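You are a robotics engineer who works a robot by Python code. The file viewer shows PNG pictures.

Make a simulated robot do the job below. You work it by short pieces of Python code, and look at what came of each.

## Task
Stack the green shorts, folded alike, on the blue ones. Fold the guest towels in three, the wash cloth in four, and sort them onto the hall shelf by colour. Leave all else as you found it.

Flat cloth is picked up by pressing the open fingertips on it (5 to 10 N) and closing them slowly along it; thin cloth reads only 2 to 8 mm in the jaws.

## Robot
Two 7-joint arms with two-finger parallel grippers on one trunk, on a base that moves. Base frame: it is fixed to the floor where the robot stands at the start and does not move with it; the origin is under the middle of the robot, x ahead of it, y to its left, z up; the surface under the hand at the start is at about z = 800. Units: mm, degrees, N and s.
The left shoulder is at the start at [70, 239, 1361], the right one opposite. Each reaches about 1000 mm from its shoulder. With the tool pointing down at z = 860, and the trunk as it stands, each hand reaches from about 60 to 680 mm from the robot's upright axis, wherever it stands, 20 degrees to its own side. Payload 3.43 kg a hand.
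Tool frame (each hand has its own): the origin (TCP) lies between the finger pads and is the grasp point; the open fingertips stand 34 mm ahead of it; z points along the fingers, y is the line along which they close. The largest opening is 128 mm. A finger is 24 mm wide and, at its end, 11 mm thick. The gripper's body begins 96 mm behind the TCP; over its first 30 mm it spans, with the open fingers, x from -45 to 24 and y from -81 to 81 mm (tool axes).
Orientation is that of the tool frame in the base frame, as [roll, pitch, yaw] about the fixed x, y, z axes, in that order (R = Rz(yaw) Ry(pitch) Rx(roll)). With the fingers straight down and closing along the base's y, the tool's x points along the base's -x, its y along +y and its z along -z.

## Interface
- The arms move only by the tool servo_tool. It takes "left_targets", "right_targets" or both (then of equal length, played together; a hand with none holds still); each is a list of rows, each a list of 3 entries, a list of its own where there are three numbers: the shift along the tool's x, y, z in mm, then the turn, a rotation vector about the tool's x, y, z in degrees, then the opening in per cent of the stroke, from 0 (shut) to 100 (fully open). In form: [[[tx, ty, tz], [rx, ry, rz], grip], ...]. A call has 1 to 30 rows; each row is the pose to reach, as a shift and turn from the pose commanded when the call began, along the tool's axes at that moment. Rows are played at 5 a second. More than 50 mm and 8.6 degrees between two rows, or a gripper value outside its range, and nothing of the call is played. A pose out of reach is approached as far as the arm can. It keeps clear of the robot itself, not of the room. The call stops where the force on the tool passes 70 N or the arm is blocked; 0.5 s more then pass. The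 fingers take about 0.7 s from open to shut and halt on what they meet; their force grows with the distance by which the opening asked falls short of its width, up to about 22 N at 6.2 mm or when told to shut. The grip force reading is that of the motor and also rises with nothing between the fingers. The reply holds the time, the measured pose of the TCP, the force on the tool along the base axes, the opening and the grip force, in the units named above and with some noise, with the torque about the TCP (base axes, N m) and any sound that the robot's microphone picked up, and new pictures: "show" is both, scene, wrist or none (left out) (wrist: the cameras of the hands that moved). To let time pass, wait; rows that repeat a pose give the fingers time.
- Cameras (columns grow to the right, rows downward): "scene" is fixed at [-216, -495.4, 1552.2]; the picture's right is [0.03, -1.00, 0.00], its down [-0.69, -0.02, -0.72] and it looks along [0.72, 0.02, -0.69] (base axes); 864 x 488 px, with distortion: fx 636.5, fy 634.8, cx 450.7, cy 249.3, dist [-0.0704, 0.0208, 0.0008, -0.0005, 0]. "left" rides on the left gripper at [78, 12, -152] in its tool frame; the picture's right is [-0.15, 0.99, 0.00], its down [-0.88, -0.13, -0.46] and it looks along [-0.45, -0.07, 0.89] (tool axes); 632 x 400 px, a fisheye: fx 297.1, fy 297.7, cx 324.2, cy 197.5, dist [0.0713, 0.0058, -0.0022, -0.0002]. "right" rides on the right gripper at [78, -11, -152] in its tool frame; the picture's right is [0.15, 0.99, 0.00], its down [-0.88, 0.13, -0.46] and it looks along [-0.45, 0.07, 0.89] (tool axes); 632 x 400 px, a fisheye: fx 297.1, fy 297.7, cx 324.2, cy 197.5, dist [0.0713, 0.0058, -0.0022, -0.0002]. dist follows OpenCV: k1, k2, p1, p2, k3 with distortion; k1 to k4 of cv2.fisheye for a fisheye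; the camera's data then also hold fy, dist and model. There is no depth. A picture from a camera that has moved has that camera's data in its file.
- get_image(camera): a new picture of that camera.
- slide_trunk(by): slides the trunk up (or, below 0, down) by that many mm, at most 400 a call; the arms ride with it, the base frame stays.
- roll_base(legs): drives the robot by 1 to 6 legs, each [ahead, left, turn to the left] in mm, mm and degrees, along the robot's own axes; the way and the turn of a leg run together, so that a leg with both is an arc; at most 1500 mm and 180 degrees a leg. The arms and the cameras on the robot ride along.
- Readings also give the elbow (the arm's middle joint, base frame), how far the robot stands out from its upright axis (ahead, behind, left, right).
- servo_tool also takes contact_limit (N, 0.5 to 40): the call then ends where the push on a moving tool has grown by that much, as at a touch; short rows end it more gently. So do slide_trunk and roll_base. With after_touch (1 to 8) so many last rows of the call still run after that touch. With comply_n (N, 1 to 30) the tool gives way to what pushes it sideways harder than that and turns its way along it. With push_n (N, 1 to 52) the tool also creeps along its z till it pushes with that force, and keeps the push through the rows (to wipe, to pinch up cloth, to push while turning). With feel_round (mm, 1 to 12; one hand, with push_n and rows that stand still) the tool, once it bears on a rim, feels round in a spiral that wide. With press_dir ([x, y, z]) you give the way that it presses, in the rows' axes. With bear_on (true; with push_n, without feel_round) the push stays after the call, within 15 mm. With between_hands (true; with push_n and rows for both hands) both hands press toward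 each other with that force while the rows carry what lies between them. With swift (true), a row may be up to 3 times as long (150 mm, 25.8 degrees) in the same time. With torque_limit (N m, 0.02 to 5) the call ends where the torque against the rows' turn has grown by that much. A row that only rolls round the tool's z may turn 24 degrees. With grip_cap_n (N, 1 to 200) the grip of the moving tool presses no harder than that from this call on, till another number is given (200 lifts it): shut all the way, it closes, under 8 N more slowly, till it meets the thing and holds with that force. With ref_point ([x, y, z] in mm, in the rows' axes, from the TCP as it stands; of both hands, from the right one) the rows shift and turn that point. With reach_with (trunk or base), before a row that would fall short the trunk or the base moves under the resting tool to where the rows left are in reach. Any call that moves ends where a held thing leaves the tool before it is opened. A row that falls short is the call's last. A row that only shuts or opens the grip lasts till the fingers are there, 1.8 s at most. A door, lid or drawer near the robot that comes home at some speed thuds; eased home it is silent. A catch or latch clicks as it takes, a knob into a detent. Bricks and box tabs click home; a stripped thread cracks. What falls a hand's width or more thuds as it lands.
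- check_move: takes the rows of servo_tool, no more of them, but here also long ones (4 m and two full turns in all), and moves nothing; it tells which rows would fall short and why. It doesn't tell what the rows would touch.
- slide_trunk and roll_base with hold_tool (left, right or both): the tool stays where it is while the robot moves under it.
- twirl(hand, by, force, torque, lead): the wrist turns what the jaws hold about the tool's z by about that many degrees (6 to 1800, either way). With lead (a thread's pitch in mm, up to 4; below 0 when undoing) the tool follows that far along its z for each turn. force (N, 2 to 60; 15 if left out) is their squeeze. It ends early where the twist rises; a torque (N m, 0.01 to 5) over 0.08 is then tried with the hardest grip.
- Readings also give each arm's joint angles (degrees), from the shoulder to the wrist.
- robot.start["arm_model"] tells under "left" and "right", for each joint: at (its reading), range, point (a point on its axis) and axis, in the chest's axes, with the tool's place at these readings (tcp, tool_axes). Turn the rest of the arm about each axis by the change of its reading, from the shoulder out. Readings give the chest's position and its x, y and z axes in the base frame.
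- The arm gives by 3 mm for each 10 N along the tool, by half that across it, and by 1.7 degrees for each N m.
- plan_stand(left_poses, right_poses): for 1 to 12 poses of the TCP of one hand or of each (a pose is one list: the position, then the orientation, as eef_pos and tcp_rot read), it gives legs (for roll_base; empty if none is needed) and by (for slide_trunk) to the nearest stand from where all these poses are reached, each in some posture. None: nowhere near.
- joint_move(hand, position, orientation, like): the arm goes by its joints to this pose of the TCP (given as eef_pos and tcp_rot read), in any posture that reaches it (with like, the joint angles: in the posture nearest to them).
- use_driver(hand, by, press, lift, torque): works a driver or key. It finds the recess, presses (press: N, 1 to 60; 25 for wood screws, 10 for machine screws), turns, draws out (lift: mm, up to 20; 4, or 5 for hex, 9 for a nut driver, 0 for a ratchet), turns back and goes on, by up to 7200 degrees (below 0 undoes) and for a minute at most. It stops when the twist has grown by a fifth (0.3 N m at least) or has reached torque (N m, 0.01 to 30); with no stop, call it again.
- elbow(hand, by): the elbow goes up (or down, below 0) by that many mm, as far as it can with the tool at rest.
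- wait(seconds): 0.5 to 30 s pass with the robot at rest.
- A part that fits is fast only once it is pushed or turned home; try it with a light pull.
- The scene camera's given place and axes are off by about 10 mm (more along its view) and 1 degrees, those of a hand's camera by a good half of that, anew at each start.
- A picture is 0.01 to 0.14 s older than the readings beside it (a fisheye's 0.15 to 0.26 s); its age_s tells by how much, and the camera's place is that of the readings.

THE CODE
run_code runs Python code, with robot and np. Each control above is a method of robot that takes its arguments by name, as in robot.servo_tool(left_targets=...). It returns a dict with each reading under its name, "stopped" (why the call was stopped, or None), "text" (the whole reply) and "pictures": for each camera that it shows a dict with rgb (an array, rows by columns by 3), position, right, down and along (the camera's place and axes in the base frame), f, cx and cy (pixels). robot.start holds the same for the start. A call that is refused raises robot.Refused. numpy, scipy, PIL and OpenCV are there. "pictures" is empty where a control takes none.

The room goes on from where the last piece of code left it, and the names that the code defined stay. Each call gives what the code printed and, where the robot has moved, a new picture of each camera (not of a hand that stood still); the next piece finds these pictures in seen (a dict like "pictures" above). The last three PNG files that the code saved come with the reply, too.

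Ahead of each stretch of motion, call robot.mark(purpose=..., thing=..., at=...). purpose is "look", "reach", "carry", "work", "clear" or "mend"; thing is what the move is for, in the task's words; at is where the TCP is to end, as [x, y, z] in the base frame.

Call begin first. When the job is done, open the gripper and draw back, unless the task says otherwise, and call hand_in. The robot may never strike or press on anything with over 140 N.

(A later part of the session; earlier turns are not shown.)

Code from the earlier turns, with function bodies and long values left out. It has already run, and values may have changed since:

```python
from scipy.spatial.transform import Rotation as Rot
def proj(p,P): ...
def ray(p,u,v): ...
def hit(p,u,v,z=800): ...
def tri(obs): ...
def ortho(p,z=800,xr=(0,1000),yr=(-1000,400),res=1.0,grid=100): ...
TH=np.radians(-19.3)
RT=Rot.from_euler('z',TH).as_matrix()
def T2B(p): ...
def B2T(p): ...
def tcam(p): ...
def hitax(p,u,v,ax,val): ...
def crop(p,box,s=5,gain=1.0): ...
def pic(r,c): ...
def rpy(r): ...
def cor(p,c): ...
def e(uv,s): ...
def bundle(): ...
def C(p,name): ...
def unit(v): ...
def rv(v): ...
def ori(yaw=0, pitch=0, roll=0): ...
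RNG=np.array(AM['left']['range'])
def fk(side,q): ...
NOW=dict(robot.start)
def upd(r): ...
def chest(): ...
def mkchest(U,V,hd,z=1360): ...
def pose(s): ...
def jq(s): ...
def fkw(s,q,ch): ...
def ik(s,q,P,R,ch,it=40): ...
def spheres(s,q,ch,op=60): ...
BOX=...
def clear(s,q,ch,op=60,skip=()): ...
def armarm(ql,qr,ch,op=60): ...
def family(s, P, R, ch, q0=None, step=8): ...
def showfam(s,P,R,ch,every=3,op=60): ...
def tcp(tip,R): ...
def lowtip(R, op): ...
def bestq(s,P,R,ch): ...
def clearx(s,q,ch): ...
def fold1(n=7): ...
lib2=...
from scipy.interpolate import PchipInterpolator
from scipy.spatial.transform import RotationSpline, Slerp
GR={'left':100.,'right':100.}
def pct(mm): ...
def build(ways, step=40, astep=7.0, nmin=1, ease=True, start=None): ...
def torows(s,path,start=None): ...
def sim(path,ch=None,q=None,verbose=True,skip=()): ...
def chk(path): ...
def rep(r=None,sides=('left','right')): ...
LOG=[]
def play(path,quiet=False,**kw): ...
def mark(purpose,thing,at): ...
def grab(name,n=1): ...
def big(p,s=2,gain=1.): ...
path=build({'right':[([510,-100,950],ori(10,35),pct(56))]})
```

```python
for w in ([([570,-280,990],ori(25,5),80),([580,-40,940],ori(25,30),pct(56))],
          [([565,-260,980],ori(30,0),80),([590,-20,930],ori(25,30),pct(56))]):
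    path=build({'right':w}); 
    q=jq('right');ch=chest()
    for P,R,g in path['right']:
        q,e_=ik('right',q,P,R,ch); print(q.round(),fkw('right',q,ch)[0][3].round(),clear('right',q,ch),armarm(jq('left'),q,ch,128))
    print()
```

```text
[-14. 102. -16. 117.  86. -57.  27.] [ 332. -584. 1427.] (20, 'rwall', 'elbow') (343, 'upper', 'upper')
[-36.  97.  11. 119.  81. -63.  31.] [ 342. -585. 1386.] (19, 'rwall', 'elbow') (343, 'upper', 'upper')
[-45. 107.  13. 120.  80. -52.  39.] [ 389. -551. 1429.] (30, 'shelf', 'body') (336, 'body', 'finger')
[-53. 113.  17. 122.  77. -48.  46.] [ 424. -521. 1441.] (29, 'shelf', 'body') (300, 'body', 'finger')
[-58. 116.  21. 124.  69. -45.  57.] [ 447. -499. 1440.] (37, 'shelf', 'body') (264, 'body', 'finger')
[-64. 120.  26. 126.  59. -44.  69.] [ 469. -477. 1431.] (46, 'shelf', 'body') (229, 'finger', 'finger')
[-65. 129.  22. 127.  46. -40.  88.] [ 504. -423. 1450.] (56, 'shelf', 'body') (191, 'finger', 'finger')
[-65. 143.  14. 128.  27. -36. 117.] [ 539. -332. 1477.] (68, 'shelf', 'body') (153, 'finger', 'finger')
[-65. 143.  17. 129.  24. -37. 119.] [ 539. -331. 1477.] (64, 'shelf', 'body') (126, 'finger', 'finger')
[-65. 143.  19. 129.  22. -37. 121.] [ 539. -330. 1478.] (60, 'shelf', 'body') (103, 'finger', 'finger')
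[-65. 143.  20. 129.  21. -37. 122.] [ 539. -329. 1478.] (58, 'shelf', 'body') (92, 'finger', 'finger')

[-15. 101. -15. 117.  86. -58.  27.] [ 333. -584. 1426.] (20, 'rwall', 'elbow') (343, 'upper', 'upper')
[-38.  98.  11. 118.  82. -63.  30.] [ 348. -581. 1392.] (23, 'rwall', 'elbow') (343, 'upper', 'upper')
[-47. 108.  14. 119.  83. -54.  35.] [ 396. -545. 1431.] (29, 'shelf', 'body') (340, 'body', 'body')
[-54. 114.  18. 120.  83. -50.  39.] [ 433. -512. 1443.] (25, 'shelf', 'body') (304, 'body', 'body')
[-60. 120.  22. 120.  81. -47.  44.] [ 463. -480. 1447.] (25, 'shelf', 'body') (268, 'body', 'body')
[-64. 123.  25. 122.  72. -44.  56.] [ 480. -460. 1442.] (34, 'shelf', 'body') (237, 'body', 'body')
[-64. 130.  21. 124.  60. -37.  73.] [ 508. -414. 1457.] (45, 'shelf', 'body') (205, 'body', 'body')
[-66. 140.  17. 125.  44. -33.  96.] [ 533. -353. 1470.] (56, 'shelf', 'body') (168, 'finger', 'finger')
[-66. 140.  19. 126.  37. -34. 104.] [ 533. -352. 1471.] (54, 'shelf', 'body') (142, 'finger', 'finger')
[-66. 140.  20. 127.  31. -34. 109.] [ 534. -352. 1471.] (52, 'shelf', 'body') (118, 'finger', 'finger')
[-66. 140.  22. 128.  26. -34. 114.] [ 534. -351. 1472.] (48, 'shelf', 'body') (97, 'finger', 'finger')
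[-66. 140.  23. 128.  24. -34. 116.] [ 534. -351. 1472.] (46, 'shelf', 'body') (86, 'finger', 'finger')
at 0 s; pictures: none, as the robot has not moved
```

```python
def simj(s,q1,ch=None,n=12,op=128,v=True):
    ch=ch or chest(); q0=jq(s); o='left' if s=='right' else 'right'
    for f in np.linspace(0,1,n+1):
        q=q0+(q1-q0)*f; p,a,t,R=fkw(s,q,ch)
        aa=armarm(q,jq(o),ch,op) if s=='left' else armarm(jq(o),q,ch,op)
        if v: print(round(f,2),'tcp',t.round(),'elb',p[3].round(),clear(s,q,ch,op),aa)
ch=chest()
Pg,Rg=np.array([600,-60,950.]),ori(10,35)
showfam('right',Pg,Rg,ch,2)
F=family('right',Pg,Rg,ch)
q1=min(F,key=lambda q:abs(q[1]-33)); print(q1.round()); simj('right',q1)
```

```text
right [  8. -19.  14. 127. -15. -94. -16.] elb [184. -49. 962.] (89, 'table', 'elbow')
  right [  6. -11.   7. 127. -11. -96.  -5.] elb [ 194. -106.  945.] (70, 'table', 'elbow')
  right [  6.  -2.   0. 127.  -7. -98.   5.] elb [ 211. -165.  938.] (59, 'table', 'elbow')
  right [  6.   7.  -6. 128.  -3. -99.  16.] elb [ 234. -221.  941.] (59, 'table', 'elbow')
  right [  8.  15. -13. 127.   2. -99.  27.] elb [ 261. -273.  953.] (71, 'table', 'elbow')
  right [ 10.  23. -21. 127.   6. -98.  37.] elb [ 292. -319.  974.] (92, 'table', 'elbow')
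  right [ 14.  31. -29. 127.  10. -97.  47.] elb [ 326. -356. 1002.] (105, 'shelf', 'body')
  right [ 19.  37. -38. 127.  14. -95.  57.] elb [ 359. -385. 1035.] (105, 'shelf', 'body')
  right [ 26.  42. -48. 127.  16. -93.  65.] elb [ 390. -405. 1070.] (105, 'shelf', 'body')
  right [ 33.  46. -58. 127.  19. -90.  73.] elb [ 418. -416. 1106.] (105, 'shelf', 'body')
  right [ 41.  49. -69. 127.  21. -88.  80.] elb [ 444. -421. 1141.] (105, 'shelf', 'body')
  right [ 50.  51. -80. 127.  22. -85.  87.] elb [ 466. -420. 1174.] (102, 'shelf', 'elbow')
  right [ 59.  51. -92. 127.  23. -82.  93.] elb [ 487. -415. 1208.] (83, 'shelf', 'elbow')
  right [  68.   50. -103.  127.   24.  -80.  100.] elb [ 506. -405. 1241.] (73, 'shelf', 'elbow')
  right [  76.   48. -114.  127.   24.  -77.  106.] elb [ 523. -390. 1275.] (74, 'shelf', 'elbow')
  right [  84.   45. -125.  127.   25.  -73.  114.] elb [ 539. -368. 1311.] (86, 'shelf', 'elbow')
  right [  92.   41. -135.  127.   24.  -70.  122.] elb [ 553. -339. 1347.] (98, 'shelf', 'fore')
  right [  98.   35. -145.  127.   23.  -66.  131.] elb [ 563. -303. 1382.] (100, 'shelf', 'fore')
[ 16.  34. -33. 127.  12. -96.  52.]
0.0 tcp [ 544. -414. 1017.] elb [ 329. -580. 1455.] (24, 'rwall', 'elbow') (343, 'upper', 'upper')
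0.08 tcp [ 537. -405.  991.] elb [ 322. -591. 1413.] (13, 'rwall', 'elbow') (343, 'upper', 'upper')
0.17 tcp [ 533. -391.  967.] elb [ 317. -597. 1370.] (7, 'rwall', 'elbow') (343, 'upper', 'upper')
0.25 tcp [ 532. -371.  945.] elb [ 313. -597. 1326.] (7, 'rwall', 'elbow') (343, 'upper', 'upper')
0.33 tcp [ 535. -347.  926.] elb [ 311. -592. 1283.] (12, 'rwall', 'elbow') (343, 'upper', 'upper')
0.42 tcp [ 540. -319.  910.] elb [ 311. -581. 1240.] (23, 'rwall', 'elbow') (332, 'body', 'body')
0.5 tcp [ 548. -288.  900.] elb [ 312. -565. 1199.] (39, 'rwall', 'elbow') (302, 'body', 'body')
0.58 tcp [ 556. -253.  894.] elb [ 315. -543. 1160.] (61, 'rwall', 'elbow') (269, 'body', 'body')
0.67 tcp [ 566. -216.  894.] elb [ 319. -517. 1124.] (87, 'rwall', 'elbow') (234, 'body', 'body')
0.75 tcp [ 576. -177.  899.] elb [ 324. -486. 1091.] (106, 'shelf', 'wrist') (194, 'finger', 'finger')
0.83 tcp [ 586. -138.  911.] elb [ 330. -452. 1062.] (111, 'shelf', 'wrist') (151, 'finger', 'finger')
0.92 tcp [594. -98. 928.] elb [ 336. -413. 1038.] (110, 'shelf', 'body') (108, 'finger', 'finger')
1.0 tcp [600. -60. 950.] elb [ 342. -372. 1018.] (105, 'shelf', 'body') (69, 'finger', 'finger')
at 0 s; pictures: none, as the robot has not moved
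```

```python
path=build({'right':[([560,-250,1000],ori(15,3),70)]})
q=sim(path)
mark('reach','green shorts',[600,-60,950])
r=play(path)
F=family('right',Pg,Rg,chest()); q1=min(F,key=lambda q:abs(q[1]-30)); print(q1.round()); simj('right',q1,op=90)
```

```text
sim right 6 rows err 0 clear (17, 'rwall', 'elbow', 1) q [-57. 117.  23. 124.  78. -50.  62.] elb [ 448. -496. 1449.]
 arms (267, 'body', 'body', 5)
right tcp [ 559.4 -249.3 1001.6] tip [ 561.  -248.7  967.6] F [-0.1 -0.7  0.6] op 89.5 gf 0.1 q [-54. 118.  19. 125.  78. -48.  63.] elb [ 448. -490. 1460.] (45, 'shelf', 'body')
right joints allow a turn about the tool's z of: [110.0, -250.0]
[ 14.  31. -29. 128.  10. -97.  47.]
0.0 tcp [ 555. -248. 1004.] elb [ 449. -490. 1461.] (45, 'shelf', 'body') (266, 'body', 'body')
0.08 tcp [ 564. -293. 1007.] elb [ 412. -529. 1445.] (48, 'shelf', 'body') (307, 'body', 'body')
0.17 tcp [ 566. -329. 1003.] elb [ 375. -561. 1419.] (43, 'rwall', 'elbow') (339, 'body', 'body')
0.25 tcp [ 564. -355.  992.] elb [ 341. -585. 1383.] (19, 'rwall', 'elbow') (343, 'upper', 'upper')
0.33 tcp [ 560. -368.  977.] elb [ 312. -598. 1340.] (6, 'rwall', 'elbow') (343, 'upper', 'upper')
0.42 tcp [ 557. -367.  958.] elb [ 289. -602. 1292.] (2, 'rwall', 'elbow') (343, 'upper', 'upper')
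0.5 tcp [ 556. -354.  939.] elb [ 274. -595. 1240.] (9, 'rwall', 'elbow') (343, 'upper', 'upper')
0.58 tcp [ 558. -328.  921.] elb [ 266. -577. 1188.] (27, 'rwall', 'elbow') (338, 'body', 'body')
0.67 tcp [ 564. -290.  909.] elb [ 266. -549. 1137.] (55, 'rwall', 'elbow') (303, 'body', 'body')
0.75 tcp [ 572. -242.  904.] elb [ 273. -512. 1092.] (92, 'rwall', 'elbow') (260, 'body', 'body')
0.83 tcp [ 582. -186.  908.] elb [ 286. -467. 1053.] (122, 'shelf', 'wrist') (208, 'body', 'body')
0.92 tcp [ 592. -125.  923.] elb [ 304. -415. 1022.] (119, 'shelf', 'body') (151, 'body', 'body')
1.0 tcp [600. -60. 950.] elb [ 325. -356. 1002.] (105, 'shelf', 'body') (95, 'body', 'body')
at 3 s; pictures: scene, right
```

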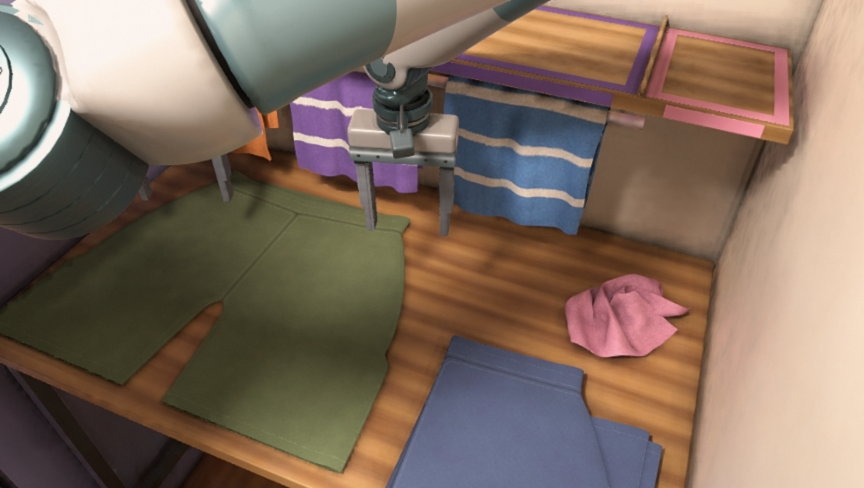

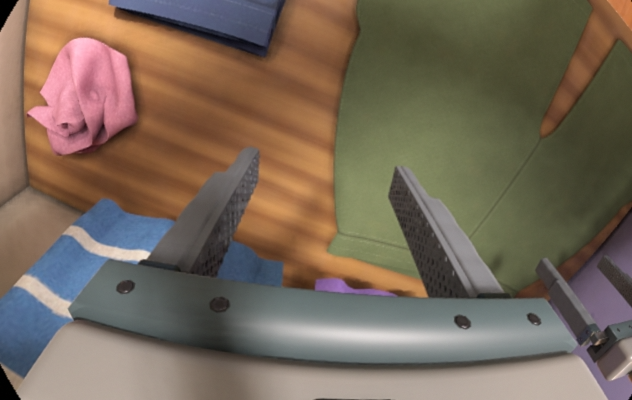

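```python
P,R=pose('right'); ch=chest()
F=family('right',P,R,ch,q0=jq('right'))
for q in F[::3]: print(q.round(),fkw('right',q,ch)[0][3].round(),clear('right',q,ch))
```

```text
[-64. 111.  36. 124.  77. -58.  59.] [ 432. -520. 1410.] (40, 'shelf', 'body')
[-54. 119.  19. 124.  79. -48.  62.] [ 451. -488. 1461.] (40, 'shelf', 'body')
[-50. 130.   6. 124.  80. -33.  66.] [ 476. -430. 1516.] (40, 'shelf', 'body')
[-50. 143.  -5. 124.  79. -17.  72.] [ 498. -353. 1557.] (40, 'shelf', 'body')
at 3 s; pictures: none, as the robot has not moved
```

```python
pathL=build({'left':[([470,170,925],ori(30,18),70),([370,240,910],ori(35,22),pct(58))]})
q=jq('left');ch=chest()
for P,R,g in pathL['left']:
    q,e_=ik('left',q,P,R,ch); print(q.round(),fkw('left',q,ch)[0][3].round(),round(e_),clear('left',q,ch,g*1.28))
qL=q
def fold1(n=9):
    out=[]
    for f in np.linspace(0,1,n):
        a=np.pi*f
        RL=ori(45-85*f,20,0); RR=ori(0,35,15*f)
        out.append((tcp([326,38+258*np.cos(a),808+130*np.sin(a)],RL),RL,tcp([728,38+140*np.cos(a),808+75*np.sin(a)],RR),RR))
    return out
for stand in[(-45,-45,31,1360),(-45,-45,31,1420)]:
    ch=mkchest(*stand); print(stand, clear('left',qL,ch),clear('right',jq('right'),ch),fkw('left',qL,ch)[2].round(),fkw('right',jq('right'),ch)[2].round())
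    F=family('right',np.array([660,150,880.]),ori(0,35),ch); q1=min(F,key=lambda q:abs(q[2]+60)); print(q1.round())
    for f in np.linspace(0,1,11):
        q=jq('right')+(q1-jq('right'))*f; print('  ',fkw('right',q,ch)[2].round(),clear('right',q,ch),armarm(qL,q,ch))
    ql=qL;qr=q1
    for PL,RL,PR,RR in fold1():
        ql,el=ik('left',ql,PL,RL,ch);qr,er=ik('right',qr,PR,RR,ch)
        print(ql.round(),fkw('left',ql,ch)[0][3].round(),round(el),clear('left',ql,ch,10),'|',qr.round(),fkw('right',qr,ch)[0][3].round(),round(er),clear('right',qr,ch,10),armarm(ql,qr,ch))
```

```text
[  37.   -4.  -40.   86.   20. -115.   46.] [ 267.  290. 1037.] 0 (-7, 'lwall', 'elbow')
[  35.    1.  -47.   97.   22. -115.   57.] [ 244.  323. 1023.] 0 (-40, 'lwall', 'elbow')
[  34.    5.  -53.  106.   20. -115.   66.] [ 223.  347. 1014.] 0 (-64, 'lwall', 'elbow')
[  34.   10.  -60.  113.   18. -115.   76.] [ 209.  374. 1014.] 0 (-82, 'lwall', 'elbow')
[  36.   14.  -66.  118.   21. -115.   84.] [ 205.  406. 1024.] 0 (-82, 'lwall', 'elbow')
[  35.   19.  -69.  123.   21. -115.   89.] [ 188.  434. 1028.] 0 (-82, 'lwall', 'elbow')
[  33.   23.  -69.  128.   19. -114.   90.] [ 159.  459. 1026.] 0 (-82, 'lwall', 'elbow')
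[  32.   26.  -69.  130.   18. -114.   91.] [ 143.  472. 1027.] 0 (-82, 'lwall', 'elbow')
(-45, -45, 31, 1360) (-82, 'lwall', 'elbow') (43, 'shelf', 'body') [269. 268. 911.] [ 549. -172. 1006.]
[ 44.  23. -62.  87.  14. -88.  83.]
   [ 549. -172. 1006.] (43, 'shelf', 'body') (349, 'upper', 'upper')
   [ 599. -246. 1009.] (19, 'shelf', 'body') (349, 'upper', 'upper')
   [ 624. -309.  994.] (13, 'shelf', 'body') (349, 'upper', 'upper')
   [ 631. -349.  960.] (22, 'shelf', 'wrist') (349, 'upper', 'upper')
   [ 630. -357.  913.] (26, 'shelf', 'wrist') (349, 'upper', 'upper')
   [ 629. -329.  862.] (48, 'shelf', 'wrist') (349, 'upper', 'upper')
   [ 631. -269.  818.] (78, 'shelf', 'wrist') (349, 'upper', 'upper')
   [ 637. -182.  793.] (74, 'table', 'body') (349, 'upper', 'upper')
   [647. -78. 793.] (73, 'table', 'body') (303, 'body', 'wrist')
   [656.  36. 822.] (96, 'shelf', 'wrist') (226, 'body', 'wrist')
   [660. 150. 880.] (90, 'shelf', 'wrist') (163, 'body', 'wrist')
[ 32.  25. -70. 114.  19. -99.  85.] [   3.  447. 1027.] 0 (-82, 'lwall', 'elbow') | [ 46.  17. -62.  69.  13. -76.  80.] [ 458. -135. 1085.] 0 (86, 'rail', 'body') (166, 'body', 'wrist')
[  36.   26.  -71.  122.   24. -103.   79.] [  19.  462. 1044.] 0 (-82, 'lwall', 'elbow') | [ 46.  21. -61.  76.  15. -79.  79.] [ 468. -161. 1090.] 0 (64, 'shelf', 'wrist') (173, 'body', 'wrist')
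[  39.   21.  -73.  127.   27. -108.   76.] [  56.  446. 1048.] 0 (-82, 'lwall', 'elbow') | [ 45.  27. -60.  84.  17. -80.  79.] [ 475. -204. 1095.] 0 (46, 'shelf', 'wrist') (178, 'body', 'wrist')
[  41.   12.  -77.  129.   28. -113.   74.] [ 108.  397. 1045.] 0 (-82, 'lwall', 'elbow') | [ 43.  34. -58.  93.  20. -80.  78.] [ 477. -259. 1102.] 0 (35, 'shelf', 'wrist') (183, 'body', 'fore')
[  42.    1.  -83.  126.   28. -115.   72.] [ 155.  329. 1046.] 0 (-46, 'lwall', 'elbow') | [ 39.  42. -56.  99.  22. -76.  78.] [ 472. -319. 1113.] 0 (32, 'shelf', 'wrist') (169, 'wrist', 'upper')
[  42.   -9.  -89.  118.   27. -111.   68.] [ 182.  259. 1049.] 0 (24, 'lwall', 'elbow') | [ 35.  49. -54. 103.  24. -70.  78.] [ 459. -375. 1128.] 0 (36, 'shelf', 'wrist') (115, 'wrist', 'upper')
[  40.  -16.  -95.  107.   27. -102.   62.] [ 192.  205. 1053.] 0 (78, 'lwall', 'elbow') | [ 31.  55. -53. 103.  25. -62.  78.] [ 443. -418. 1141.] 0 (47, 'shelf', 'wrist') (88, 'wrist', 'upper')
[  39.  -20. -100.   97.   28.  -92.   53.] [ 193.  175. 1055.] 0 (100, 'lwall', 'upper') | [ 27.  58. -53. 101.  25. -54.  78.] [ 430. -442. 1147.] 0 (66, 'shelf', 'wrist') (98, 'wrist', 'upper')
[  39.  -20. -104.   90.   30.  -81.   43.] [ 190.  171. 1053.] 0 (100, 'lwall', 'upper') | [ 24.  58. -53.  98.  23. -47.  78.] [ 421. -447. 1141.] 0 (76, 'rail', 'body') (129, 'wrist', 'upper')
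(-45, -45, 31, 1420) (-82, 'lwall', 'elbow') (42, 'shelf', 'body') [269. 268. 971.] [ 549. -172. 1066.]
[ 39.  20. -59.  79.   8. -81.  81.]
   [ 549. -172. 1066.] (42, 'shelf', 'body') (349, 'upper', 'upper')
   [ 605. -247. 1067.] (9, 'shelf', 'body') (349, 'upper', 'upper')
   [ 634. -314. 1049.] (-3, 'shelf', 'body') (349, 'upper', 'upper')
   [ 644. -359. 1011.] (3, 'shelf', 'body') (349, 'upper', 'upper')
   [ 642. -373.  959.] (19, 'shelf', 'wrist') (349, 'upper', 'upper')
   [ 638. -350.  900.] (27, 'shelf', 'wrist') (349, 'upper', 'upper')
   [ 637. -292.  848.] (56, 'shelf', 'wrist') (349, 'upper', 'upper')
   [ 641. -204.  814.] (84, 'shelf', 'wrist') (349, 'upper', 'upper')
   [648. -94. 805.] (84, 'table', 'body') (315, 'body', 'wrist')
   [656.  26. 827.] (94, 'shelf', 'wrist') (232, 'body', 'wrist')
   [660. 150. 880.] (90, 'shelf', 'wrist') (159, 'body', 'wrist')
[ 29.  25. -72. 106.  16. -91.  85.] [  -8.  436. 1075.] 0 (-82, 'lwall', 'elbow') | [ 43.  13. -59.  58.   8. -68.  79.] [ 431. -115. 1122.] 0 (86, 'rail', 'body') (165, 'body', 'fore')
[ 33.  26. -74. 115.  20. -94.  79.] [   2.  454. 1091.] 0 (-82, 'lwall', 'elbow') | [ 42.  17. -58.  67.  10. -71.  78.] [ 441. -146. 1123.] 0 (64, 'shelf', 'wrist') (173, 'body', 'wrist')
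[  36.   23.  -76.  121.   22. -100.   74.] [  32.  442. 1094.] 0 (-82, 'lwall', 'elbow') | [ 40.  23. -57.  77.  12. -73.  77.] [ 449. -192. 1125.] 0 (46, 'shelf', 'wrist') (178, 'body', 'fore')
[  37.   14.  -81.  124.   22. -105.   72.] [  78.  400. 1088.] 0 (-82, 'lwall', 'elbow') | [ 38.  30. -55.  86.  14. -73.  76.] [ 452. -249. 1130.] 0 (35, 'shelf', 'wrist') (179, 'body', 'fore')
[  38.    4.  -86.  120.   22. -107.   69.] [ 122.  334. 1083.] 0 (-51, 'lwall', 'elbow') | [ 34.  38. -53.  92.  17. -70.  76.] [ 447. -308. 1140.] 0 (32, 'shelf', 'wrist') (175, 'body', 'fore')
[  37.   -6.  -92.  112.   21. -104.   65.] [ 150.  265. 1083.] 0 (18, 'lwall', 'elbow') | [ 30.  45. -52.  96.  19. -64.  76.] [ 437. -363. 1153.] 0 (36, 'shelf', 'wrist') (136, 'wrist', 'upper')
[ 36. -14. -97. 102.  22. -96.  58.] [ 163.  208. 1087.] 0 (75, 'lwall', 'elbow') | [ 25.  50. -51.  96.  20. -56.  76.] [ 424. -403. 1165.] 0 (47, 'shelf', 'wrist') (116, 'wrist', 'upper')
[  35.  -18. -102.   90.   23.  -85.   50.] [ 166.  173. 1091.] 0 (100, 'lwall', 'upper') | [ 22.  52. -50.  93.  20. -48.  76.] [ 413. -424. 1169.] 0 (66, 'shelf', 'wrist') (122, 'wrist', 'upper')
[  34.  -19. -106.   82.   26.  -74.   40.] [ 165.  164. 1091.] 0 (100, 'lwall', 'upper') | [ 20.  52. -51.  89.  20. -41.  75.] [ 405. -426. 1162.] 0 (76, 'rail', 'body') (151, 'wrist', 'upper')
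at 3 s; pictures: none, as the robot has not moved
```

```python
ch=chest()
PLg,RLg=np.array([350,240,905.]),ori(35,15)
F=family('left',PLg,RLg,ch)
for q in F[:14:2]: print(q.round(),fkw('left',q,ch)[0][3].round(),clear('left',q,ch,128))
qL=min(F,key=lambda q:abs(q[1]-2)); print(qL.round()); simj('left',qL,n=8)
ch=mkchest(-45,-45,31,1360)
res=[]
for U in(450,520,600):
  for V in(-100,0,80):
    for z in(930,1000):
      for pit in(20,35):
        Pg,Rg=np.array([U,V,z],float),ori(5,pit)
        F=family('right',Pg,Rg,ch,q0=np.array([30,30,-45,110,10,-95,70.]),step=16)
        for q1 in F:
            if not 5<q1[1]<50 or q1[2]<-75: continue
            c=1e9;zm=1e9
            for f in np.linspace(0,1,11):
                q=jq('right')+(q1-jq('right'))*f; c=min(c,clear('right',q,ch,90)[0],armarm(qL,q,ch,128)[0]); zm=min(zm,fkw('right',q,ch)[2][2])
            res.append((c,round(zm),U,V,z,pit,q1.round()))
res=[r for r in res if r[1]>min(r[4],1000)-50]
res.sort(key=lambda r:-r[0])
for r in res[:12]: print(r)
path=build({'right':[([560,-150,950],ori(10,25),60),([660,150,880],ori(0,35),45)]},start={'right':fkw('right',jq('right'),ch)[2:]})
q=jq('right')
for P,R,g in path['right']:
    q,e_=ik('right',q,P,R,ch); print(q.round(),fkw('right',q,ch)[0][3].round(),round(e_),clear('right',q,ch,g*1.28))
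```

```text
[  -6.  -20.  -13.  131.  -29. -111.   10.] [ 29. 101. 960.] (50, 'lwall', 'upper')
[  -5.  -16.  -16.  130.  -26. -113.   15.]
0.0 tcp [576. 165. 925.] elb [ 279.  278. 1046.] (5, 'lwall', 'elbow') (260, 'body', 'finger')
0.12 tcp [560. 156. 919.] elb [ 252.  261. 1022.] (22, 'lwall', 'elbow') (247, 'body', 'finger')
0.25 tcp [542. 152. 914.] elb [ 223.  243. 1001.] (40, 'lwall', 'elbow') (242, 'body', 'finger')
0.38 tcp [521. 154. 911.] elb [192. 224. 984.] (50, 'lwall', 'upper') (245, 'body', 'finger')
0.5 tcp [497. 163. 909.] elb [161. 205. 970.] (50, 'lwall', 'upper') (255, 'body', 'finger')
0.62 tcp [468. 177. 907.] elb [128. 186. 959.] (50, 'lwall', 'upper') (272, 'body', 'finger')
0.75 tcp [435. 195. 905.] elb [ 94. 167. 952.] (50, 'lwall', 'upper') (295, 'body', 'finger')
0.88 tcp [396. 216. 904.] elb [ 60. 148. 949.] (50, 'lwall', 'upper') (324, 'body', 'finger')
1.0 tcp [350. 240. 905.] elb [ 26. 128. 950.] (50, 'lwall', 'upper') (328, 'upper', 'upper')
(41, 893, 520, 0, 930, 20, array([ 44.,  47., -69., 125.,  37., -97.,  95.]))
(40, 893, 520, 0, 930, 20, array([  36.,   44.,  -58.,  125.,   34., -101.,   89.]))
(39, 884, 520, 0, 930, 35, array([  34.,   43.,  -66.,  129.,   13., -103.,   93.]))
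(38, 889, 450, 0, 930, 20, array([  35.,   42.,  -65.,  133.,   31., -107.,   98.]))
(38, 893, 520, 0, 930, 20, array([  29.,   40.,  -48.,  125.,   30., -106.,   81.]))
(37, 888, 450, 0, 930, 20, array([  28.,   38.,  -55.,  133.,   27., -111.,   91.]))
(37, 975, 520, -100, 1000, 20, array([  18.,   49.,  -27.,  138.,   38., -112.,   75.]))
(37, 884, 520, 0, 930, 35, array([  26.,   40.,  -56.,  129.,   10., -104.,   85.]))
(35, 921, 520, -100, 930, 20, array([  13.,   49.,  -32.,  132.,   30., -101.,   74.]))
(35, 891, 520, 0, 930, 20, array([  22.,   35.,  -39.,  125.,   25., -110.,   73.]))
(35, 884, 520, 0, 930, 35, array([  19.,   36.,  -47.,  129.,    5., -105.,   76.]))
(35, 975, 600, -100, 1000, 35, array([  14.,   46.,  -23.,  132.,   20., -101.,   64.]))
[-55. 118.  19. 126.  73. -48.  68.] [ 493. -433. 1457.] 0 (50, 'shelf', 'body')
[-59. 117.  21. 128.  62. -48.  80.] [ 495. -436. 1443.] 0 (64, 'shelf', 'body')
[-63. 116.  24. 130.  51. -50.  91.] [ 498. -436. 1425.] 0 (78, 'shelf', 'body')
[-64. 121.  19. 131.  39. -49. 108.] [ 514. -404. 1435.] 0 (93, 'shelf', 'body')
[-66. 130.  12. 132.  25. -49. 129.] [ 535. -350. 1449.] 0 (108, 'shelf', 'body')
[-66. 141.   4. 131.  16. -47. 149.] [ 548. -276. 1471.] 6 (112, 'shelf', 'body')
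[-66. 141.   5. 130.  17. -46. 149.] [ 548. -276. 1471.] 18 (107, 'shelf', 'body')
[-66. 141.   7. 129.  18. -44. 149.] [ 548. -275. 1471.] 32 (100, 'shelf', 'body')
[-66. 141.  11. 126.  25. -43. 143.] [ 548. -273. 1472.] 46 (86, 'shelf', 'body')
[-66. 141.  13. 125.  27. -42. 143.] [ 548. -272. 1473.] 64 (78, 'shelf', 'body')
[-66. 141.  16. 123.  32. -40. 139.] [ 548. -270. 1474.] 83 (64, 'shelf', 'body')
[-66. 141.  19. 121.  35. -39. 136.] [ 548. -269. 1474.] 106 (51, 'shelf', 'body')
[-66. 141.  22. 119.  37. -37. 134.] [ 548. -267. 1475.] 130 (38, 'shelf', 'body')
[-66. 141.  24. 117.  40. -36. 132.] [ 548. -266. 1476.] 158 (25, 'shelf', 'body')
[-66. 141.  27. 115.  42. -35. 130.] [ 548. -265. 1477.] 188 (12, 'shelf', 'body')
[-66. 141.  28. 114.  43. -34. 129.] [ 548. -265. 1477.] 204 (6, 'shelf', 'body')
at 3 s; pictures: none, as the robot has not moved
```

```python
for stand in[(-45,-45,31,1360),(-45,-45,31,1410),(-60,-45,31,1440)]:
    ch=mkchest(*stand); print(stand)
    PL,RL,PR,RR=fold1()[0]
    F=family('left',PL,RL,ch); ql=min(F,key=lambda q:abs(fkw('left',q,ch)[0][3][1]-170)); qr=np.array([36,44,-58,125,34,-101,89.])
    for PL,RL,PR,RR in fold1():
        ql,el=ik('left',ql,PL,RL,ch);qr,er=ik('right',qr,PR,RR,ch)
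        print(ql.round(),fkw('left',ql,ch)[0][3].round(),round(el),clear('left',ql,ch,10),'|',qr.round(),fkw('right',qr,ch)[0][3].round(),round(er),clear('right',qr,ch,10),armarm(ql,qr,ch))
```

```text
(-45, -45, 31, 1360)
[   0.   -8.  -20.  114.  -18. -100.   28.] [-45. 158. 937.] 0 (32, 'lwall', 'body') | [ 47.  18. -65.  69.  15. -76.  81.] [ 463. -136. 1090.] 0 (86, 'rail', 'body') (166, 'body', 'wrist')
[   2.   -7.  -23.  122.  -15. -108.   19.] [-35. 171. 938.] 0 (40, 'lwall', 'body') | [ 47.  22. -63.  76.  16. -78.  81.] [ 473. -162. 1096.] 0 (64, 'shelf', 'wrist') (173, 'body', 'wrist')
[   0.  -14.  -26.  127.  -20. -113.    6.] [-19. 117. 948.] 0 (85, 'lwall', 'body') | [ 46.  27. -62.  84.  18. -80.  80.] [ 481. -205. 1102.] 0 (46, 'shelf', 'wrist') (178, 'body', 'wrist')
[  -4.  -22.  -33.  129.  -28. -114.   -5.] [-18.  46. 969.] 0 (100, 'lwall', 'upper') | [ 44.  35. -60.  93.  21. -79.  80.] [ 483. -260. 1110.] 0 (35, 'shelf', 'wrist') (184, 'body', 'fore')
[  -6.  -22.  -47.  126.  -27. -115.   -1.] [-27.  34. 972.] 2 (100, 'lwall', 'upper') | [ 41.  42. -59.  99.  23. -76.  80.] [ 477. -321. 1121.] 0 (32, 'shelf', 'wrist') (171, 'wrist', 'upper')
[  -5.  -22.  -59.  118.  -24. -113.    5.] [-21.  30. 975.] 0 (100, 'lwall', 'upper') | [ 37.  50. -57. 103.  24. -69.  80.] [ 464. -376. 1135.] 0 (36, 'shelf', 'wrist') (116, 'wrist', 'upper')
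[  -2.  -23.  -67.  107.  -17. -107.    9.] [ -8.  34. 977.] 0 (100, 'lwall', 'upper') | [ 33.  55. -56. 103.  25. -61.  80.] [ 448. -419. 1149.] 0 (47, 'shelf', 'wrist') (89, 'wrist', 'upper')
[  0. -23. -71.  97. -11. -99.   8.] [  4.  40. 977.] 0 (100, 'lwall', 'upper') | [ 29.  58. -56. 101.  24. -53.  80.] [ 435. -442. 1154.] 0 (66, 'shelf', 'wrist') (99, 'wrist', 'upper')
[  2. -21. -72.  90.  -4. -91.   1.] [ 11.  56. 973.] 0 (100, 'lwall', 'upper') | [ 26.  58. -56.  98.  23. -46.  80.] [ 427. -447. 1148.] 0 (76, 'rail', 'body') (132, 'wrist', 'upper')
(-45, -45, 31, 1410)
[ -1.  -4. -23. 108. -15. -92.  33.] [-64. 179. 983.] 0 (32, 'lwall', 'body') | [ 45.  15. -65.  60.  12. -69.  82.] [ 447. -120. 1126.] 0 (86, 'rail', 'body') (166, 'body', 'wrist')
[   1.   -2.  -26.  116.  -11. -100.   25.] [-62. 192. 983.] 0 (40, 'lwall', 'body') | [ 45.  19. -64.  69.  14. -72.  82.] [ 458. -151. 1131.] 0 (64, 'shelf', 'wrist') (173, 'body', 'wrist')
[   1.   -3.  -32.  122.  -11. -107.   20.] [-52. 183. 984.] 0 (85, 'lwall', 'body') | [ 44.  25. -63.  78.  16. -74.  81.] [ 467. -197. 1135.] 0 (46, 'shelf', 'wrist') (179, 'body', 'wrist')
[   1.   -7.  -42.  125.  -13. -111.   17.] [-39. 155. 988.] 0 (100, 'lwall', 'upper') | [ 42.  33. -62.  87.  18. -73.  81.] [ 471. -254. 1143.] 0 (35, 'shelf', 'wrist') (183, 'body', 'fore')
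[   1.  -12.  -52.  121.  -16. -112.   15.] [-29. 117. 996.] 0 (100, 'lwall', 'upper') | [ 39.  41. -60.  94.  20. -70.  81.] [ 466. -314. 1154.] 0 (32, 'shelf', 'wrist') (181, 'body', 'fore')
[  -1.  -16.  -62.  113.  -16. -108.   15.] [ -23.   82. 1006.] 0 (100, 'lwall', 'upper') | [ 35.  48. -59.  97.  21. -64.  81.] [ 455. -367. 1168.] 0 (36, 'shelf', 'wrist') (136, 'wrist', 'upper')
[  -1.  -19.  -68.  103.  -14. -100.   13.] [ -16.   59. 1015.] 0 (100, 'lwall', 'upper') | [ 31.  53. -58.  97.  21. -56.  81.] [ 442. -407. 1179.] 0 (47, 'shelf', 'wrist') (117, 'wrist', 'upper')
[  0. -20. -71.  92. -10. -91.   9.] [  -5.   53. 1020.] 0 (100, 'lwall', 'upper') | [ 27.  55. -58.  95.  21. -48.  81.] [ 430. -428. 1183.] 0 (66, 'shelf', 'wrist') (126, 'wrist', 'upper')
[  3. -20. -73.  83.  -4. -83.   2.] [   8.   66. 1019.] 0 (100, 'lwall', 'upper') | [ 25.  55. -58.  90.  19. -41.  81.] [ 422. -430. 1175.] 0 (76, 'rail', 'body') (157, 'wrist', 'upper')
(-60, -45, 31, 1440)
[  0.  -4. -22. 101. -16. -87.  34.] [ -70.  178. 1014.] 0 (32, 'lwall', 'body') | [ 46.  12. -65.  49.  12. -61.  81.] [ 423.  -98. 1155.] 0 (86, 'rail', 'body') (165, 'body', 'fore')
[  1.  -3. -25. 110. -11. -95.  26.] [ -72.  190. 1013.] 0 (40, 'lwall', 'body') | [ 45.  17. -65.  60.  13. -65.  81.] [ 436. -134. 1157.] 0 (64, 'shelf', 'wrist') (173, 'body', 'wrist')
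[   1.   -4.  -32.  117.  -11. -101.   20.] [ -67.  181. 1014.] 0 (85, 'lwall', 'body') | [ 44.  23. -63.  71.  15. -68.  80.] [ 447. -184. 1160.] 0 (46, 'shelf', 'wrist') (178, 'body', 'fore')
[   1.   -7.  -41.  119.  -13. -105.   17.] [ -57.  153. 1018.] 0 (100, 'lwall', 'upper') | [ 41.  31. -62.  80.  17. -68.  80.] [ 451. -243. 1166.] 0 (35, 'shelf', 'wrist') (179, 'body', 'fore')
[  -0.  -11.  -51.  116.  -15. -106.   15.] [ -49.  117. 1025.] 0 (100, 'lwall', 'upper') | [ 38.  39. -61.  87.  19. -65.  80.] [ 448. -302. 1176.] 0 (32, 'shelf', 'wrist') (176, 'body', 'fore')
[  -1.  -16.  -60.  108.  -16. -102.   14.] [ -41.   83. 1035.] 0 (100, 'lwall', 'upper') | [ 34.  45. -60.  90.  20. -59.  80.] [ 438. -355. 1188.] 0 (36, 'shelf', 'wrist') (149, 'wrist', 'upper')
[ -1. -19. -66.  97. -14. -95.  12.] [ -30.   60. 1045.] 0 (100, 'lwall', 'upper') | [ 31.  50. -59.  90.  21. -51.  80.] [ 426. -392. 1197.] 0 (47, 'shelf', 'wrist') (127, 'wrist', 'upper')
[  0. -21. -69.  86. -10. -86.   8.] [ -15.   52. 1052.] 0 (100, 'lwall', 'upper') | [ 28.  52. -59.  88.  20. -43.  80.] [ 416. -411. 1199.] 0 (66, 'shelf', 'wrist') (136, 'wrist', 'upper')
[  3. -21. -71.  76.  -4. -77.   1.] [   0.   62. 1053.] 0 (100, 'lwall', 'upper') | [ 26.  52. -59.  83.  20. -36.  79.] [ 408. -411. 1190.] 0 (76, 'rail', 'body') (158, 'body', 'fore')
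at 3 s; pictures: none, as the robot has not moved
```

```python
def jmove(s,P,R,q):
    r=upd(robot.joint_move(hand=s,position=[float(x) for x in T2B(P)],orientation=[float(x) for x in Rot.from_matrix(RT@R).as_euler('xyz',degrees=True)],like=[float(x) for x in q])); rep(r,(s,)); return r
def stand():
    x,y,h=NOW['robot x, y, heading']; p=B2T([x,y,0]); return np.array([p[0],p[1],h-np.degrees(TH)])
def leg(U,V,hd,frm=None):
    s=stand() if frm is None else frm; th=np.radians(hd-s[2]); d=rv([0,0,-s[2]])[:2,:2]@[U-s[0],V-s[1]]
    M=np.eye(2) if abs(th)<1e-4 else np.array([[np.sin(th),-(1-np.cos(th))],[1-np.cos(th),np.sin(th)]])/th
    a=np.linalg.solve(M,d); return [round(float(a[0]),1),round(float(a[1]),1),round(float(np.degrees(th)),1)]
ch=chest()
PLg,RLg=np.array([395,200,895.]),ori(30,22)
F=family('left',PLg,RLg,ch); qL=min(F,key=lambda q:abs(fkw('left',q,ch)[0][3][1]-165)); print(qL.round()); simj('left',qL,n=5)
print(clear('left',qL,mkchest(-45,-45,31),128),fkw('left',qL,mkchest(-45,-45,31))[2],stand(),leg(-45,-45,31))
mark('reach','green shorts',PLg)
r=jmove('left',PLg,RLg,qL)
```

```text
[  -2.   -9.  -29.  124.  -23. -107.   27.]
0.0 tcp [576. 165. 925.] elb [ 279.  278. 1046.] (5, 'lwall', 'elbow') (260, 'body', 'finger')
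0.2 tcp [550. 157. 905.] elb [ 236.  260. 1010.] (23, 'lwall', 'elbow') (244, 'body', 'finger')
0.4 tcp [519. 156. 893.] elb [188. 240. 980.] (43, 'lwall', 'elbow') (240, 'body', 'finger')
0.6 tcp [484. 162. 888.] elb [137. 220. 959.] (50, 'lwall', 'upper') (248, 'body', 'finger')
0.8 tcp [443. 177. 889.] elb [ 84. 198. 945.] (50, 'lwall', 'upper') (270, 'body', 'finger')
1.0 tcp [395. 200. 895.] elb [ 30. 177. 939.] (50, 'lwall', 'upper') (304, 'body', 'finger')
(63, 'lwall', 'finger') [302.06476731 234.0610273  896.08655106] [ 0.02423923 -3.6999206  19.2       ] [-58.4, -18.3, 11.8]
Traceback (most recent call last):
  File "code18", line 15, in <module>
    r=jmove('left',PLg,RLg,qL)
  File "code18", line 3, in jmove
    r=upd(robot.joint_move(hand=s,position=[float(x) for x in T2B(P)],orientation=[float(x) for x in Rot.from_matrix(RT@R).as_euler('xyz',degrees=True)],like=[float(x) for x in q])); rep(r,(s,)); return r
          ~~~~~~~~~~~~~~~~^^^^^^^^^^^^^^^^^^^^^^^^^^^^^^^^^^^^^^^^^^^^^^^^^^^^^^^^^^^^^^^^^^^^^^^^^^^^^^^^^^^^^^^^^^^^^^^^^^^^^^^^^^^^^^^^^^^^^^^^^^^^^^^^^^^^^^^^^^^^^^^^^^^^^^^^^^
Refused: it found no way there; nothing moved
at 3 s; pictures: scene
```

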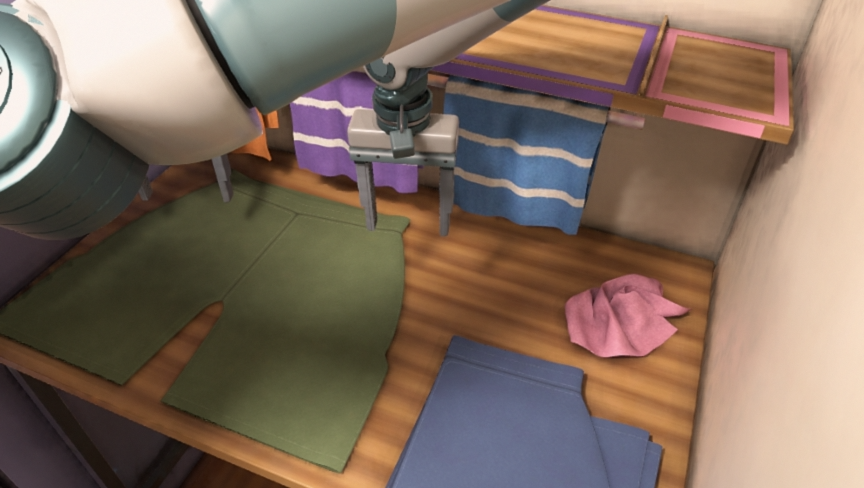

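```python
for P,R in[(PLg,RLg),([420,200,920],ori(30,30)),([326,280,850],ori(45,20)),([326,100,950],ori(0,20)),([326,-100,950],ori(0,20))]:
    path=build({'left':[(P,R,60)]}); print(P); r=chk(path)
print({k:v for k,v in r.items() if k!='text'})
```

```text
[395. 200. 895.]
every row is in reach
[420, 200, 920]
every row is in reach
[326, 280, 850]
every row is in reach
[326, 100, 950]
every row is in reach
[326, -100, 950]
every row is in reach
{'stopped': None, 'every row is in reach': '', 'pictures': {}}
at 3 s; pictures: scene
```

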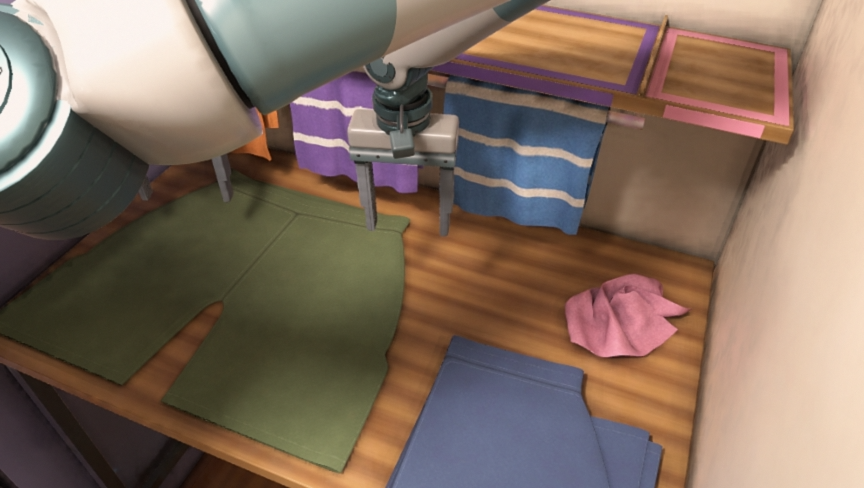

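```python
ch=chest(); res=[]
for y1,p1,v1 in[(0,20,190),(-15,20,190),(-15,25,220),(0,30,220),(-25,15,230)]:
  for y2,p2,v2,u2 in[(0,35,200,440),(15,30,220,430),(25,25,230,420),(0,25,220,420)]:
    path=build({'left':[([580,v1,900],ori(y1,p1),70),([u2,v2,880],ori(y2,p2),50)]})
    q=jq('left');mv=-1e9;c=1e9
    for P,R,g in path['left']:
        q,e_=ik('left',q,P,R,ch); el=fkw('left',q,ch)[0][3]; mv=max(mv,el[1]); c=min(c,clear('left',q,ch,g*1.28)[0])
    print(y1,p1,v1,y2,p2,v2,u2,'maxV',round(mv),'c',c,q.round(),el.round())
```

```text
0 20 190 0 35 200 440 maxV 389 c -82 [ 11.  18. -49. 123.   2. -87.  35.] [ 49. 389. 959.]
0 20 190 15 30 220 430 maxV 367 c -82 [ 12.  15. -47. 122.  -2. -98.  44.] [ 60. 367. 954.]
0 20 190 25 25 230 420 maxV 351 c -68 [  12.   12.  -44.  122.   -2. -106.   50.] [ 70. 351. 951.]
0 20 190 0 25 220 420 maxV 398 c -82 [ 14.  19. -46. 124.  11. -97.  33.] [ 64. 398. 965.]
-15 20 190 0 35 200 440 maxV 377 c -82 [ 10.  17. -47. 123.   1. -87.  32.] [ 42. 377. 954.]
-15 20 190 15 30 220 430 maxV 359 c -76 [ 10.  14. -45. 122.  -3. -98.  42.] [ 55. 357. 950.]
-15 20 190 25 25 230 420 maxV 358 c -75 [  11.   11.  -43.  122.   -3. -105.   49.] [ 66. 342. 948.]
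-15 20 190 0 25 220 420 maxV 390 c -82 [ 13.  18. -44. 124.  10. -97.  31.] [ 60. 390. 961.]
-15 25 220 0 35 200 440 maxV 383 c -82 [  9.  16. -45. 123.   1. -87.  31.] [ 39. 371. 952.]
-15 25 220 15 30 220 430 maxV 384 c -82 [ 10.  13. -44. 122.  -4. -97.  41.] [ 52. 350. 948.]
-15 25 220 25 25 230 420 maxV 382 c -82 [  10.   11.  -42.  122.   -4. -105.   47.] [ 64. 336. 947.]
-15 25 220 0 25 220 420 maxV 387 c -82 [ 12.  17. -44. 124.  10. -97.  31.] [ 59. 387. 960.]
0 30 220 0 35 200 440 maxV 386 c -82 [ 11.  18. -48. 123.   2. -87.  34.] [ 47. 386. 957.]
0 30 220 15 30 220 430 maxV 369 c -82 [ 11.  14. -46. 122.  -3. -98.  43.] [ 57. 361. 951.]
0 30 220 25 25 230 420 maxV 367 c -82 [  11.   11.  -43.  122.   -3. -106.   49.] [ 67. 344. 949.]
0 30 220 0 25 220 420 maxV 398 c -82 [ 14.  19. -46. 124.  11. -97.  33.] [ 63. 398. 964.]
-25 15 230 0 35 200 440 maxV 386 c -82 [  8.  15. -44. 123.   0. -87.  29.] [ 36. 364. 949.]
-25 15 230 15 30 220 430 maxV 384 c -82 [  9.  13. -44. 122.  -4. -97.  41.] [ 51. 348. 947.]
-25 15 230 25 25 230 420 maxV 385 c -82 [  10.   11.  -42.  122.   -4. -105.   47.] [ 64. 336. 947.]
-25 15 230 0 25 220 420 maxV 387 c -82 [ 12.  17. -43. 124.   9. -98.  29.] [ 56. 381. 957.]
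at 3 s; pictures: none, as the robot has not moved
```

```python
ch=chest(); done=False
for (PLg,RLg,ev) in[([420,200,890],ori(30,28),215),([430,200,900],ori(30,30),245),([470,190,900],ori(25,30),250)]:
    PLg=np.array(PLg,float)
    F=family('left',PLg,RLg,ch,step=3); qL=min(F,key=lambda q:abs(fkw('left',q,ch)[0][3][1]-ev))
    c=[clear('left',jq('left')+(qL-jq('left'))*f,ch,128)[0] for f in np.linspace(0,1,6)]
    print(qL.round(),fkw('left',qL,ch)[0][3].round(),c,clear('left',qL,mkchest(-45,-45,31),128))
    if min(c)<4: continue
    try:
        mark('reach','green shorts',PLg); r=jmove('left',PLg,RLg,qL); done=True; break
    except robot.Refused as ex: print(ex)
```

```text
[   1.   -4.  -35.  121.  -23. -103.   36.] [ 37. 216. 935.] [5, 15, 27, 40, 50, 50] (56, 'lwall', 'finger')
left tcp [421.5 199.6 889. ] tip [435.3 207.6 859. ] F [-0.7  0.3  0.7] op 128.0 gf 0.1 q [   0.   -5.  -34.  122.  -23. -102.   34.] elb [ 33. 207. 935.] (51, 'lwall', 'upper')
at 6 s; pictures: scene, left
```

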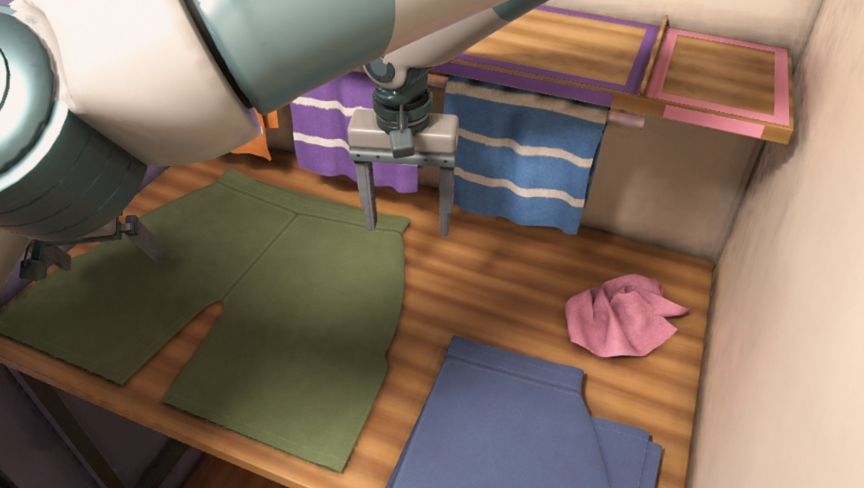

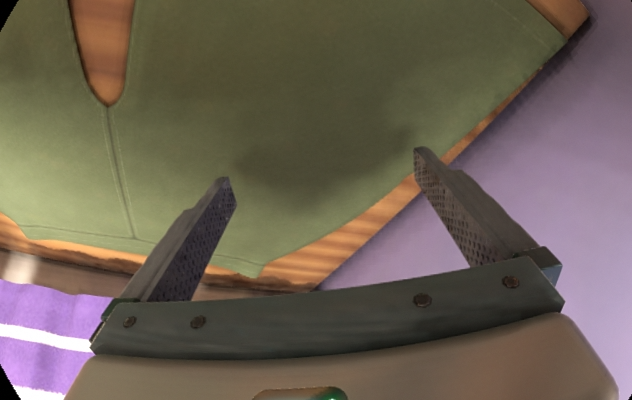

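```python
PL1=C(seen['left'],'left')
chn=mkchest(-45,-50,31)
print(clear('left',jq('left'),chn,128),clear('right',jq('right'),chn,90))
mark('reach','green shorts',fkw('left',jq('left'),chn)[2])
r=upd(robot.roll_base(legs=[leg(-45,-50,31)])); rep(r); print(stand(),NOW['stands out'])
ch=chest()
Pg,Rg=np.array([520,0,935.]),ori(5,22)
F=family('right',Pg,Rg,ch,q0=np.array([36,44,-58,125,34,-101,89.]),step=4); q1=min(F,key=lambda q:abs(q[0]-34)); print(q1.round()); simj('right',q1,op=90)
```

```text
(61, 'lwall', 'finger') (41, 'shelf', 'body')
left tcp [325.4 235.8 891.2] tip [337.2 246.5 861.2] F [-0.5  0.  -0.1] op 128.0 gf 0.1 q [   0.   -5.  -34.  122.  -23. -102.   34.] elb [-53. 164. 936.] (60, 'lwall', 'finger')
right tcp [ 551.5 -175.8 1002.2] tip [ 552.9 -174.9  968.2] F [-0.2  0.7 -0.3] op 89.5 gf 0.1 q [-54. 119.  19. 125.  78. -48.  63.] elb [ 496. -432. 1463.] (42, 'shelf', 'body')
[-42.19707153 -43.49088587  30.9       ] [500.0, 299.0, 301.0, 701.0]
[  34.   42.  -57.  126.   30. -103.   88.]
0.0 tcp [ 550. -175. 1005.] elb [ 495. -434. 1462.] (42, 'shelf', 'body') (312, 'body', 'body')
0.08 tcp [ 565. -228. 1009.] elb [ 466. -477. 1454.] (39, 'shelf', 'body') (344, 'wrist', 'upper')
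0.17 tcp [ 569. -270. 1005.] elb [ 439. -514. 1434.] (45, 'shelf', 'body') (344, 'wrist', 'upper')
0.25 tcp [ 565. -300.  994.] elb [ 413. -543. 1404.] (55, 'shelf', 'body') (344, 'wrist', 'upper')
0.33 tcp [ 557. -315.  976.] elb [ 393. -562. 1366.] (42, 'rwall', 'elbow') (344, 'wrist', 'upper')
0.42 tcp [ 547. -314.  955.] elb [ 378. -570. 1323.] (34, 'rwall', 'elbow') (344, 'wrist', 'upper')
0.5 tcp [ 538. -299.  933.] elb [ 371. -567. 1276.] (37, 'rwall', 'elbow') (344, 'wrist', 'upper')
0.58 tcp [ 531. -269.  913.] elb [ 371. -553. 1230.] (51, 'rwall', 'elbow') (344, 'wrist', 'upper')
0.67 tcp [ 526. -228.  899.] elb [ 378. -527. 1187.] (77, 'rwall', 'elbow') (321, 'body', 'body')
0.75 tcp [ 524. -177.  893.] elb [ 391. -492. 1150.] (112, 'rwall', 'elbow') (276, 'body', 'body')
0.83 tcp [ 523. -120.  897.] elb [ 409. -448. 1121.] (126, 'shelf', 'wrist') (229, 'body', 'body')
0.92 tcp [522. -60. 911.] elb [ 430. -397. 1102.] (139, 'shelf', 'wrist') (180, 'body', 'body')
1.0 tcp [520.  -0. 935.] elb [ 452. -340. 1095.] (124, 'shelf', 'elbow') (136, 'body', 'body')
at 8 s; pictures: scene, right, left
```

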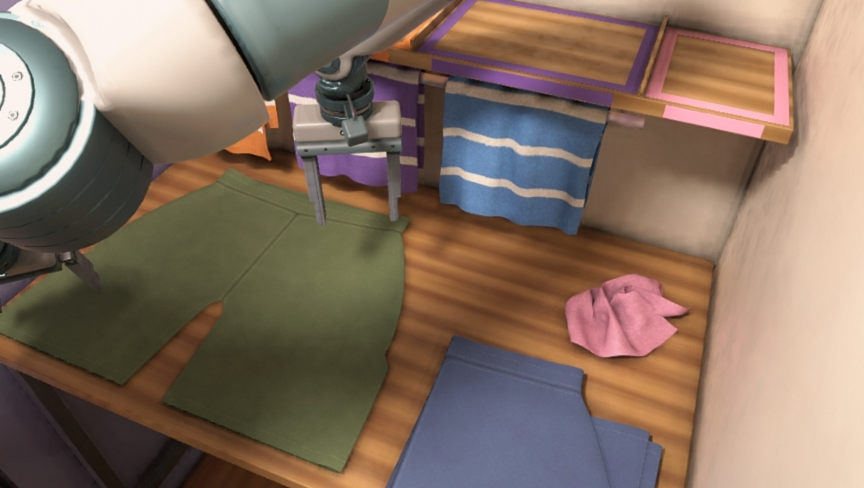

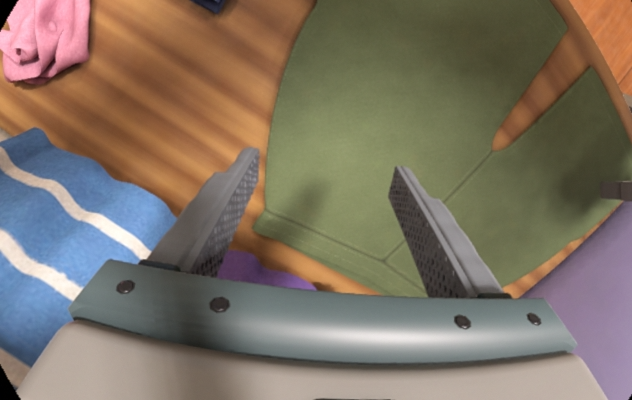

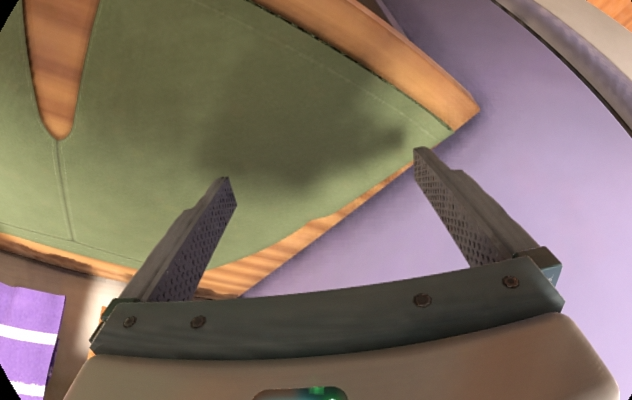

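```python
PL2=C(seen['left'],'left'); PR2=C(seen['right'],'right'); S2=C(seen['scene'],'scene')
mark('reach','green shorts',Pg)
r=jmove('right',Pg,Rg,q1)
S3=grab('scene',3); big(S3).save('a.png'); big(PL2,3).save('b.png')
```

```text
right tcp [520.7   0.7 936. ] tip [533.3   1.7 904.4] F [ 0.1  0.  -0.4] op 89.5 gf 0.0 q [  33.   42.  -55.  126.   30. -105.   87.] elb [ 450. -340. 1090.] (131, 'shelf', 'elbow')
at 12 s; pictures: scene, right, a.png, b.png
```

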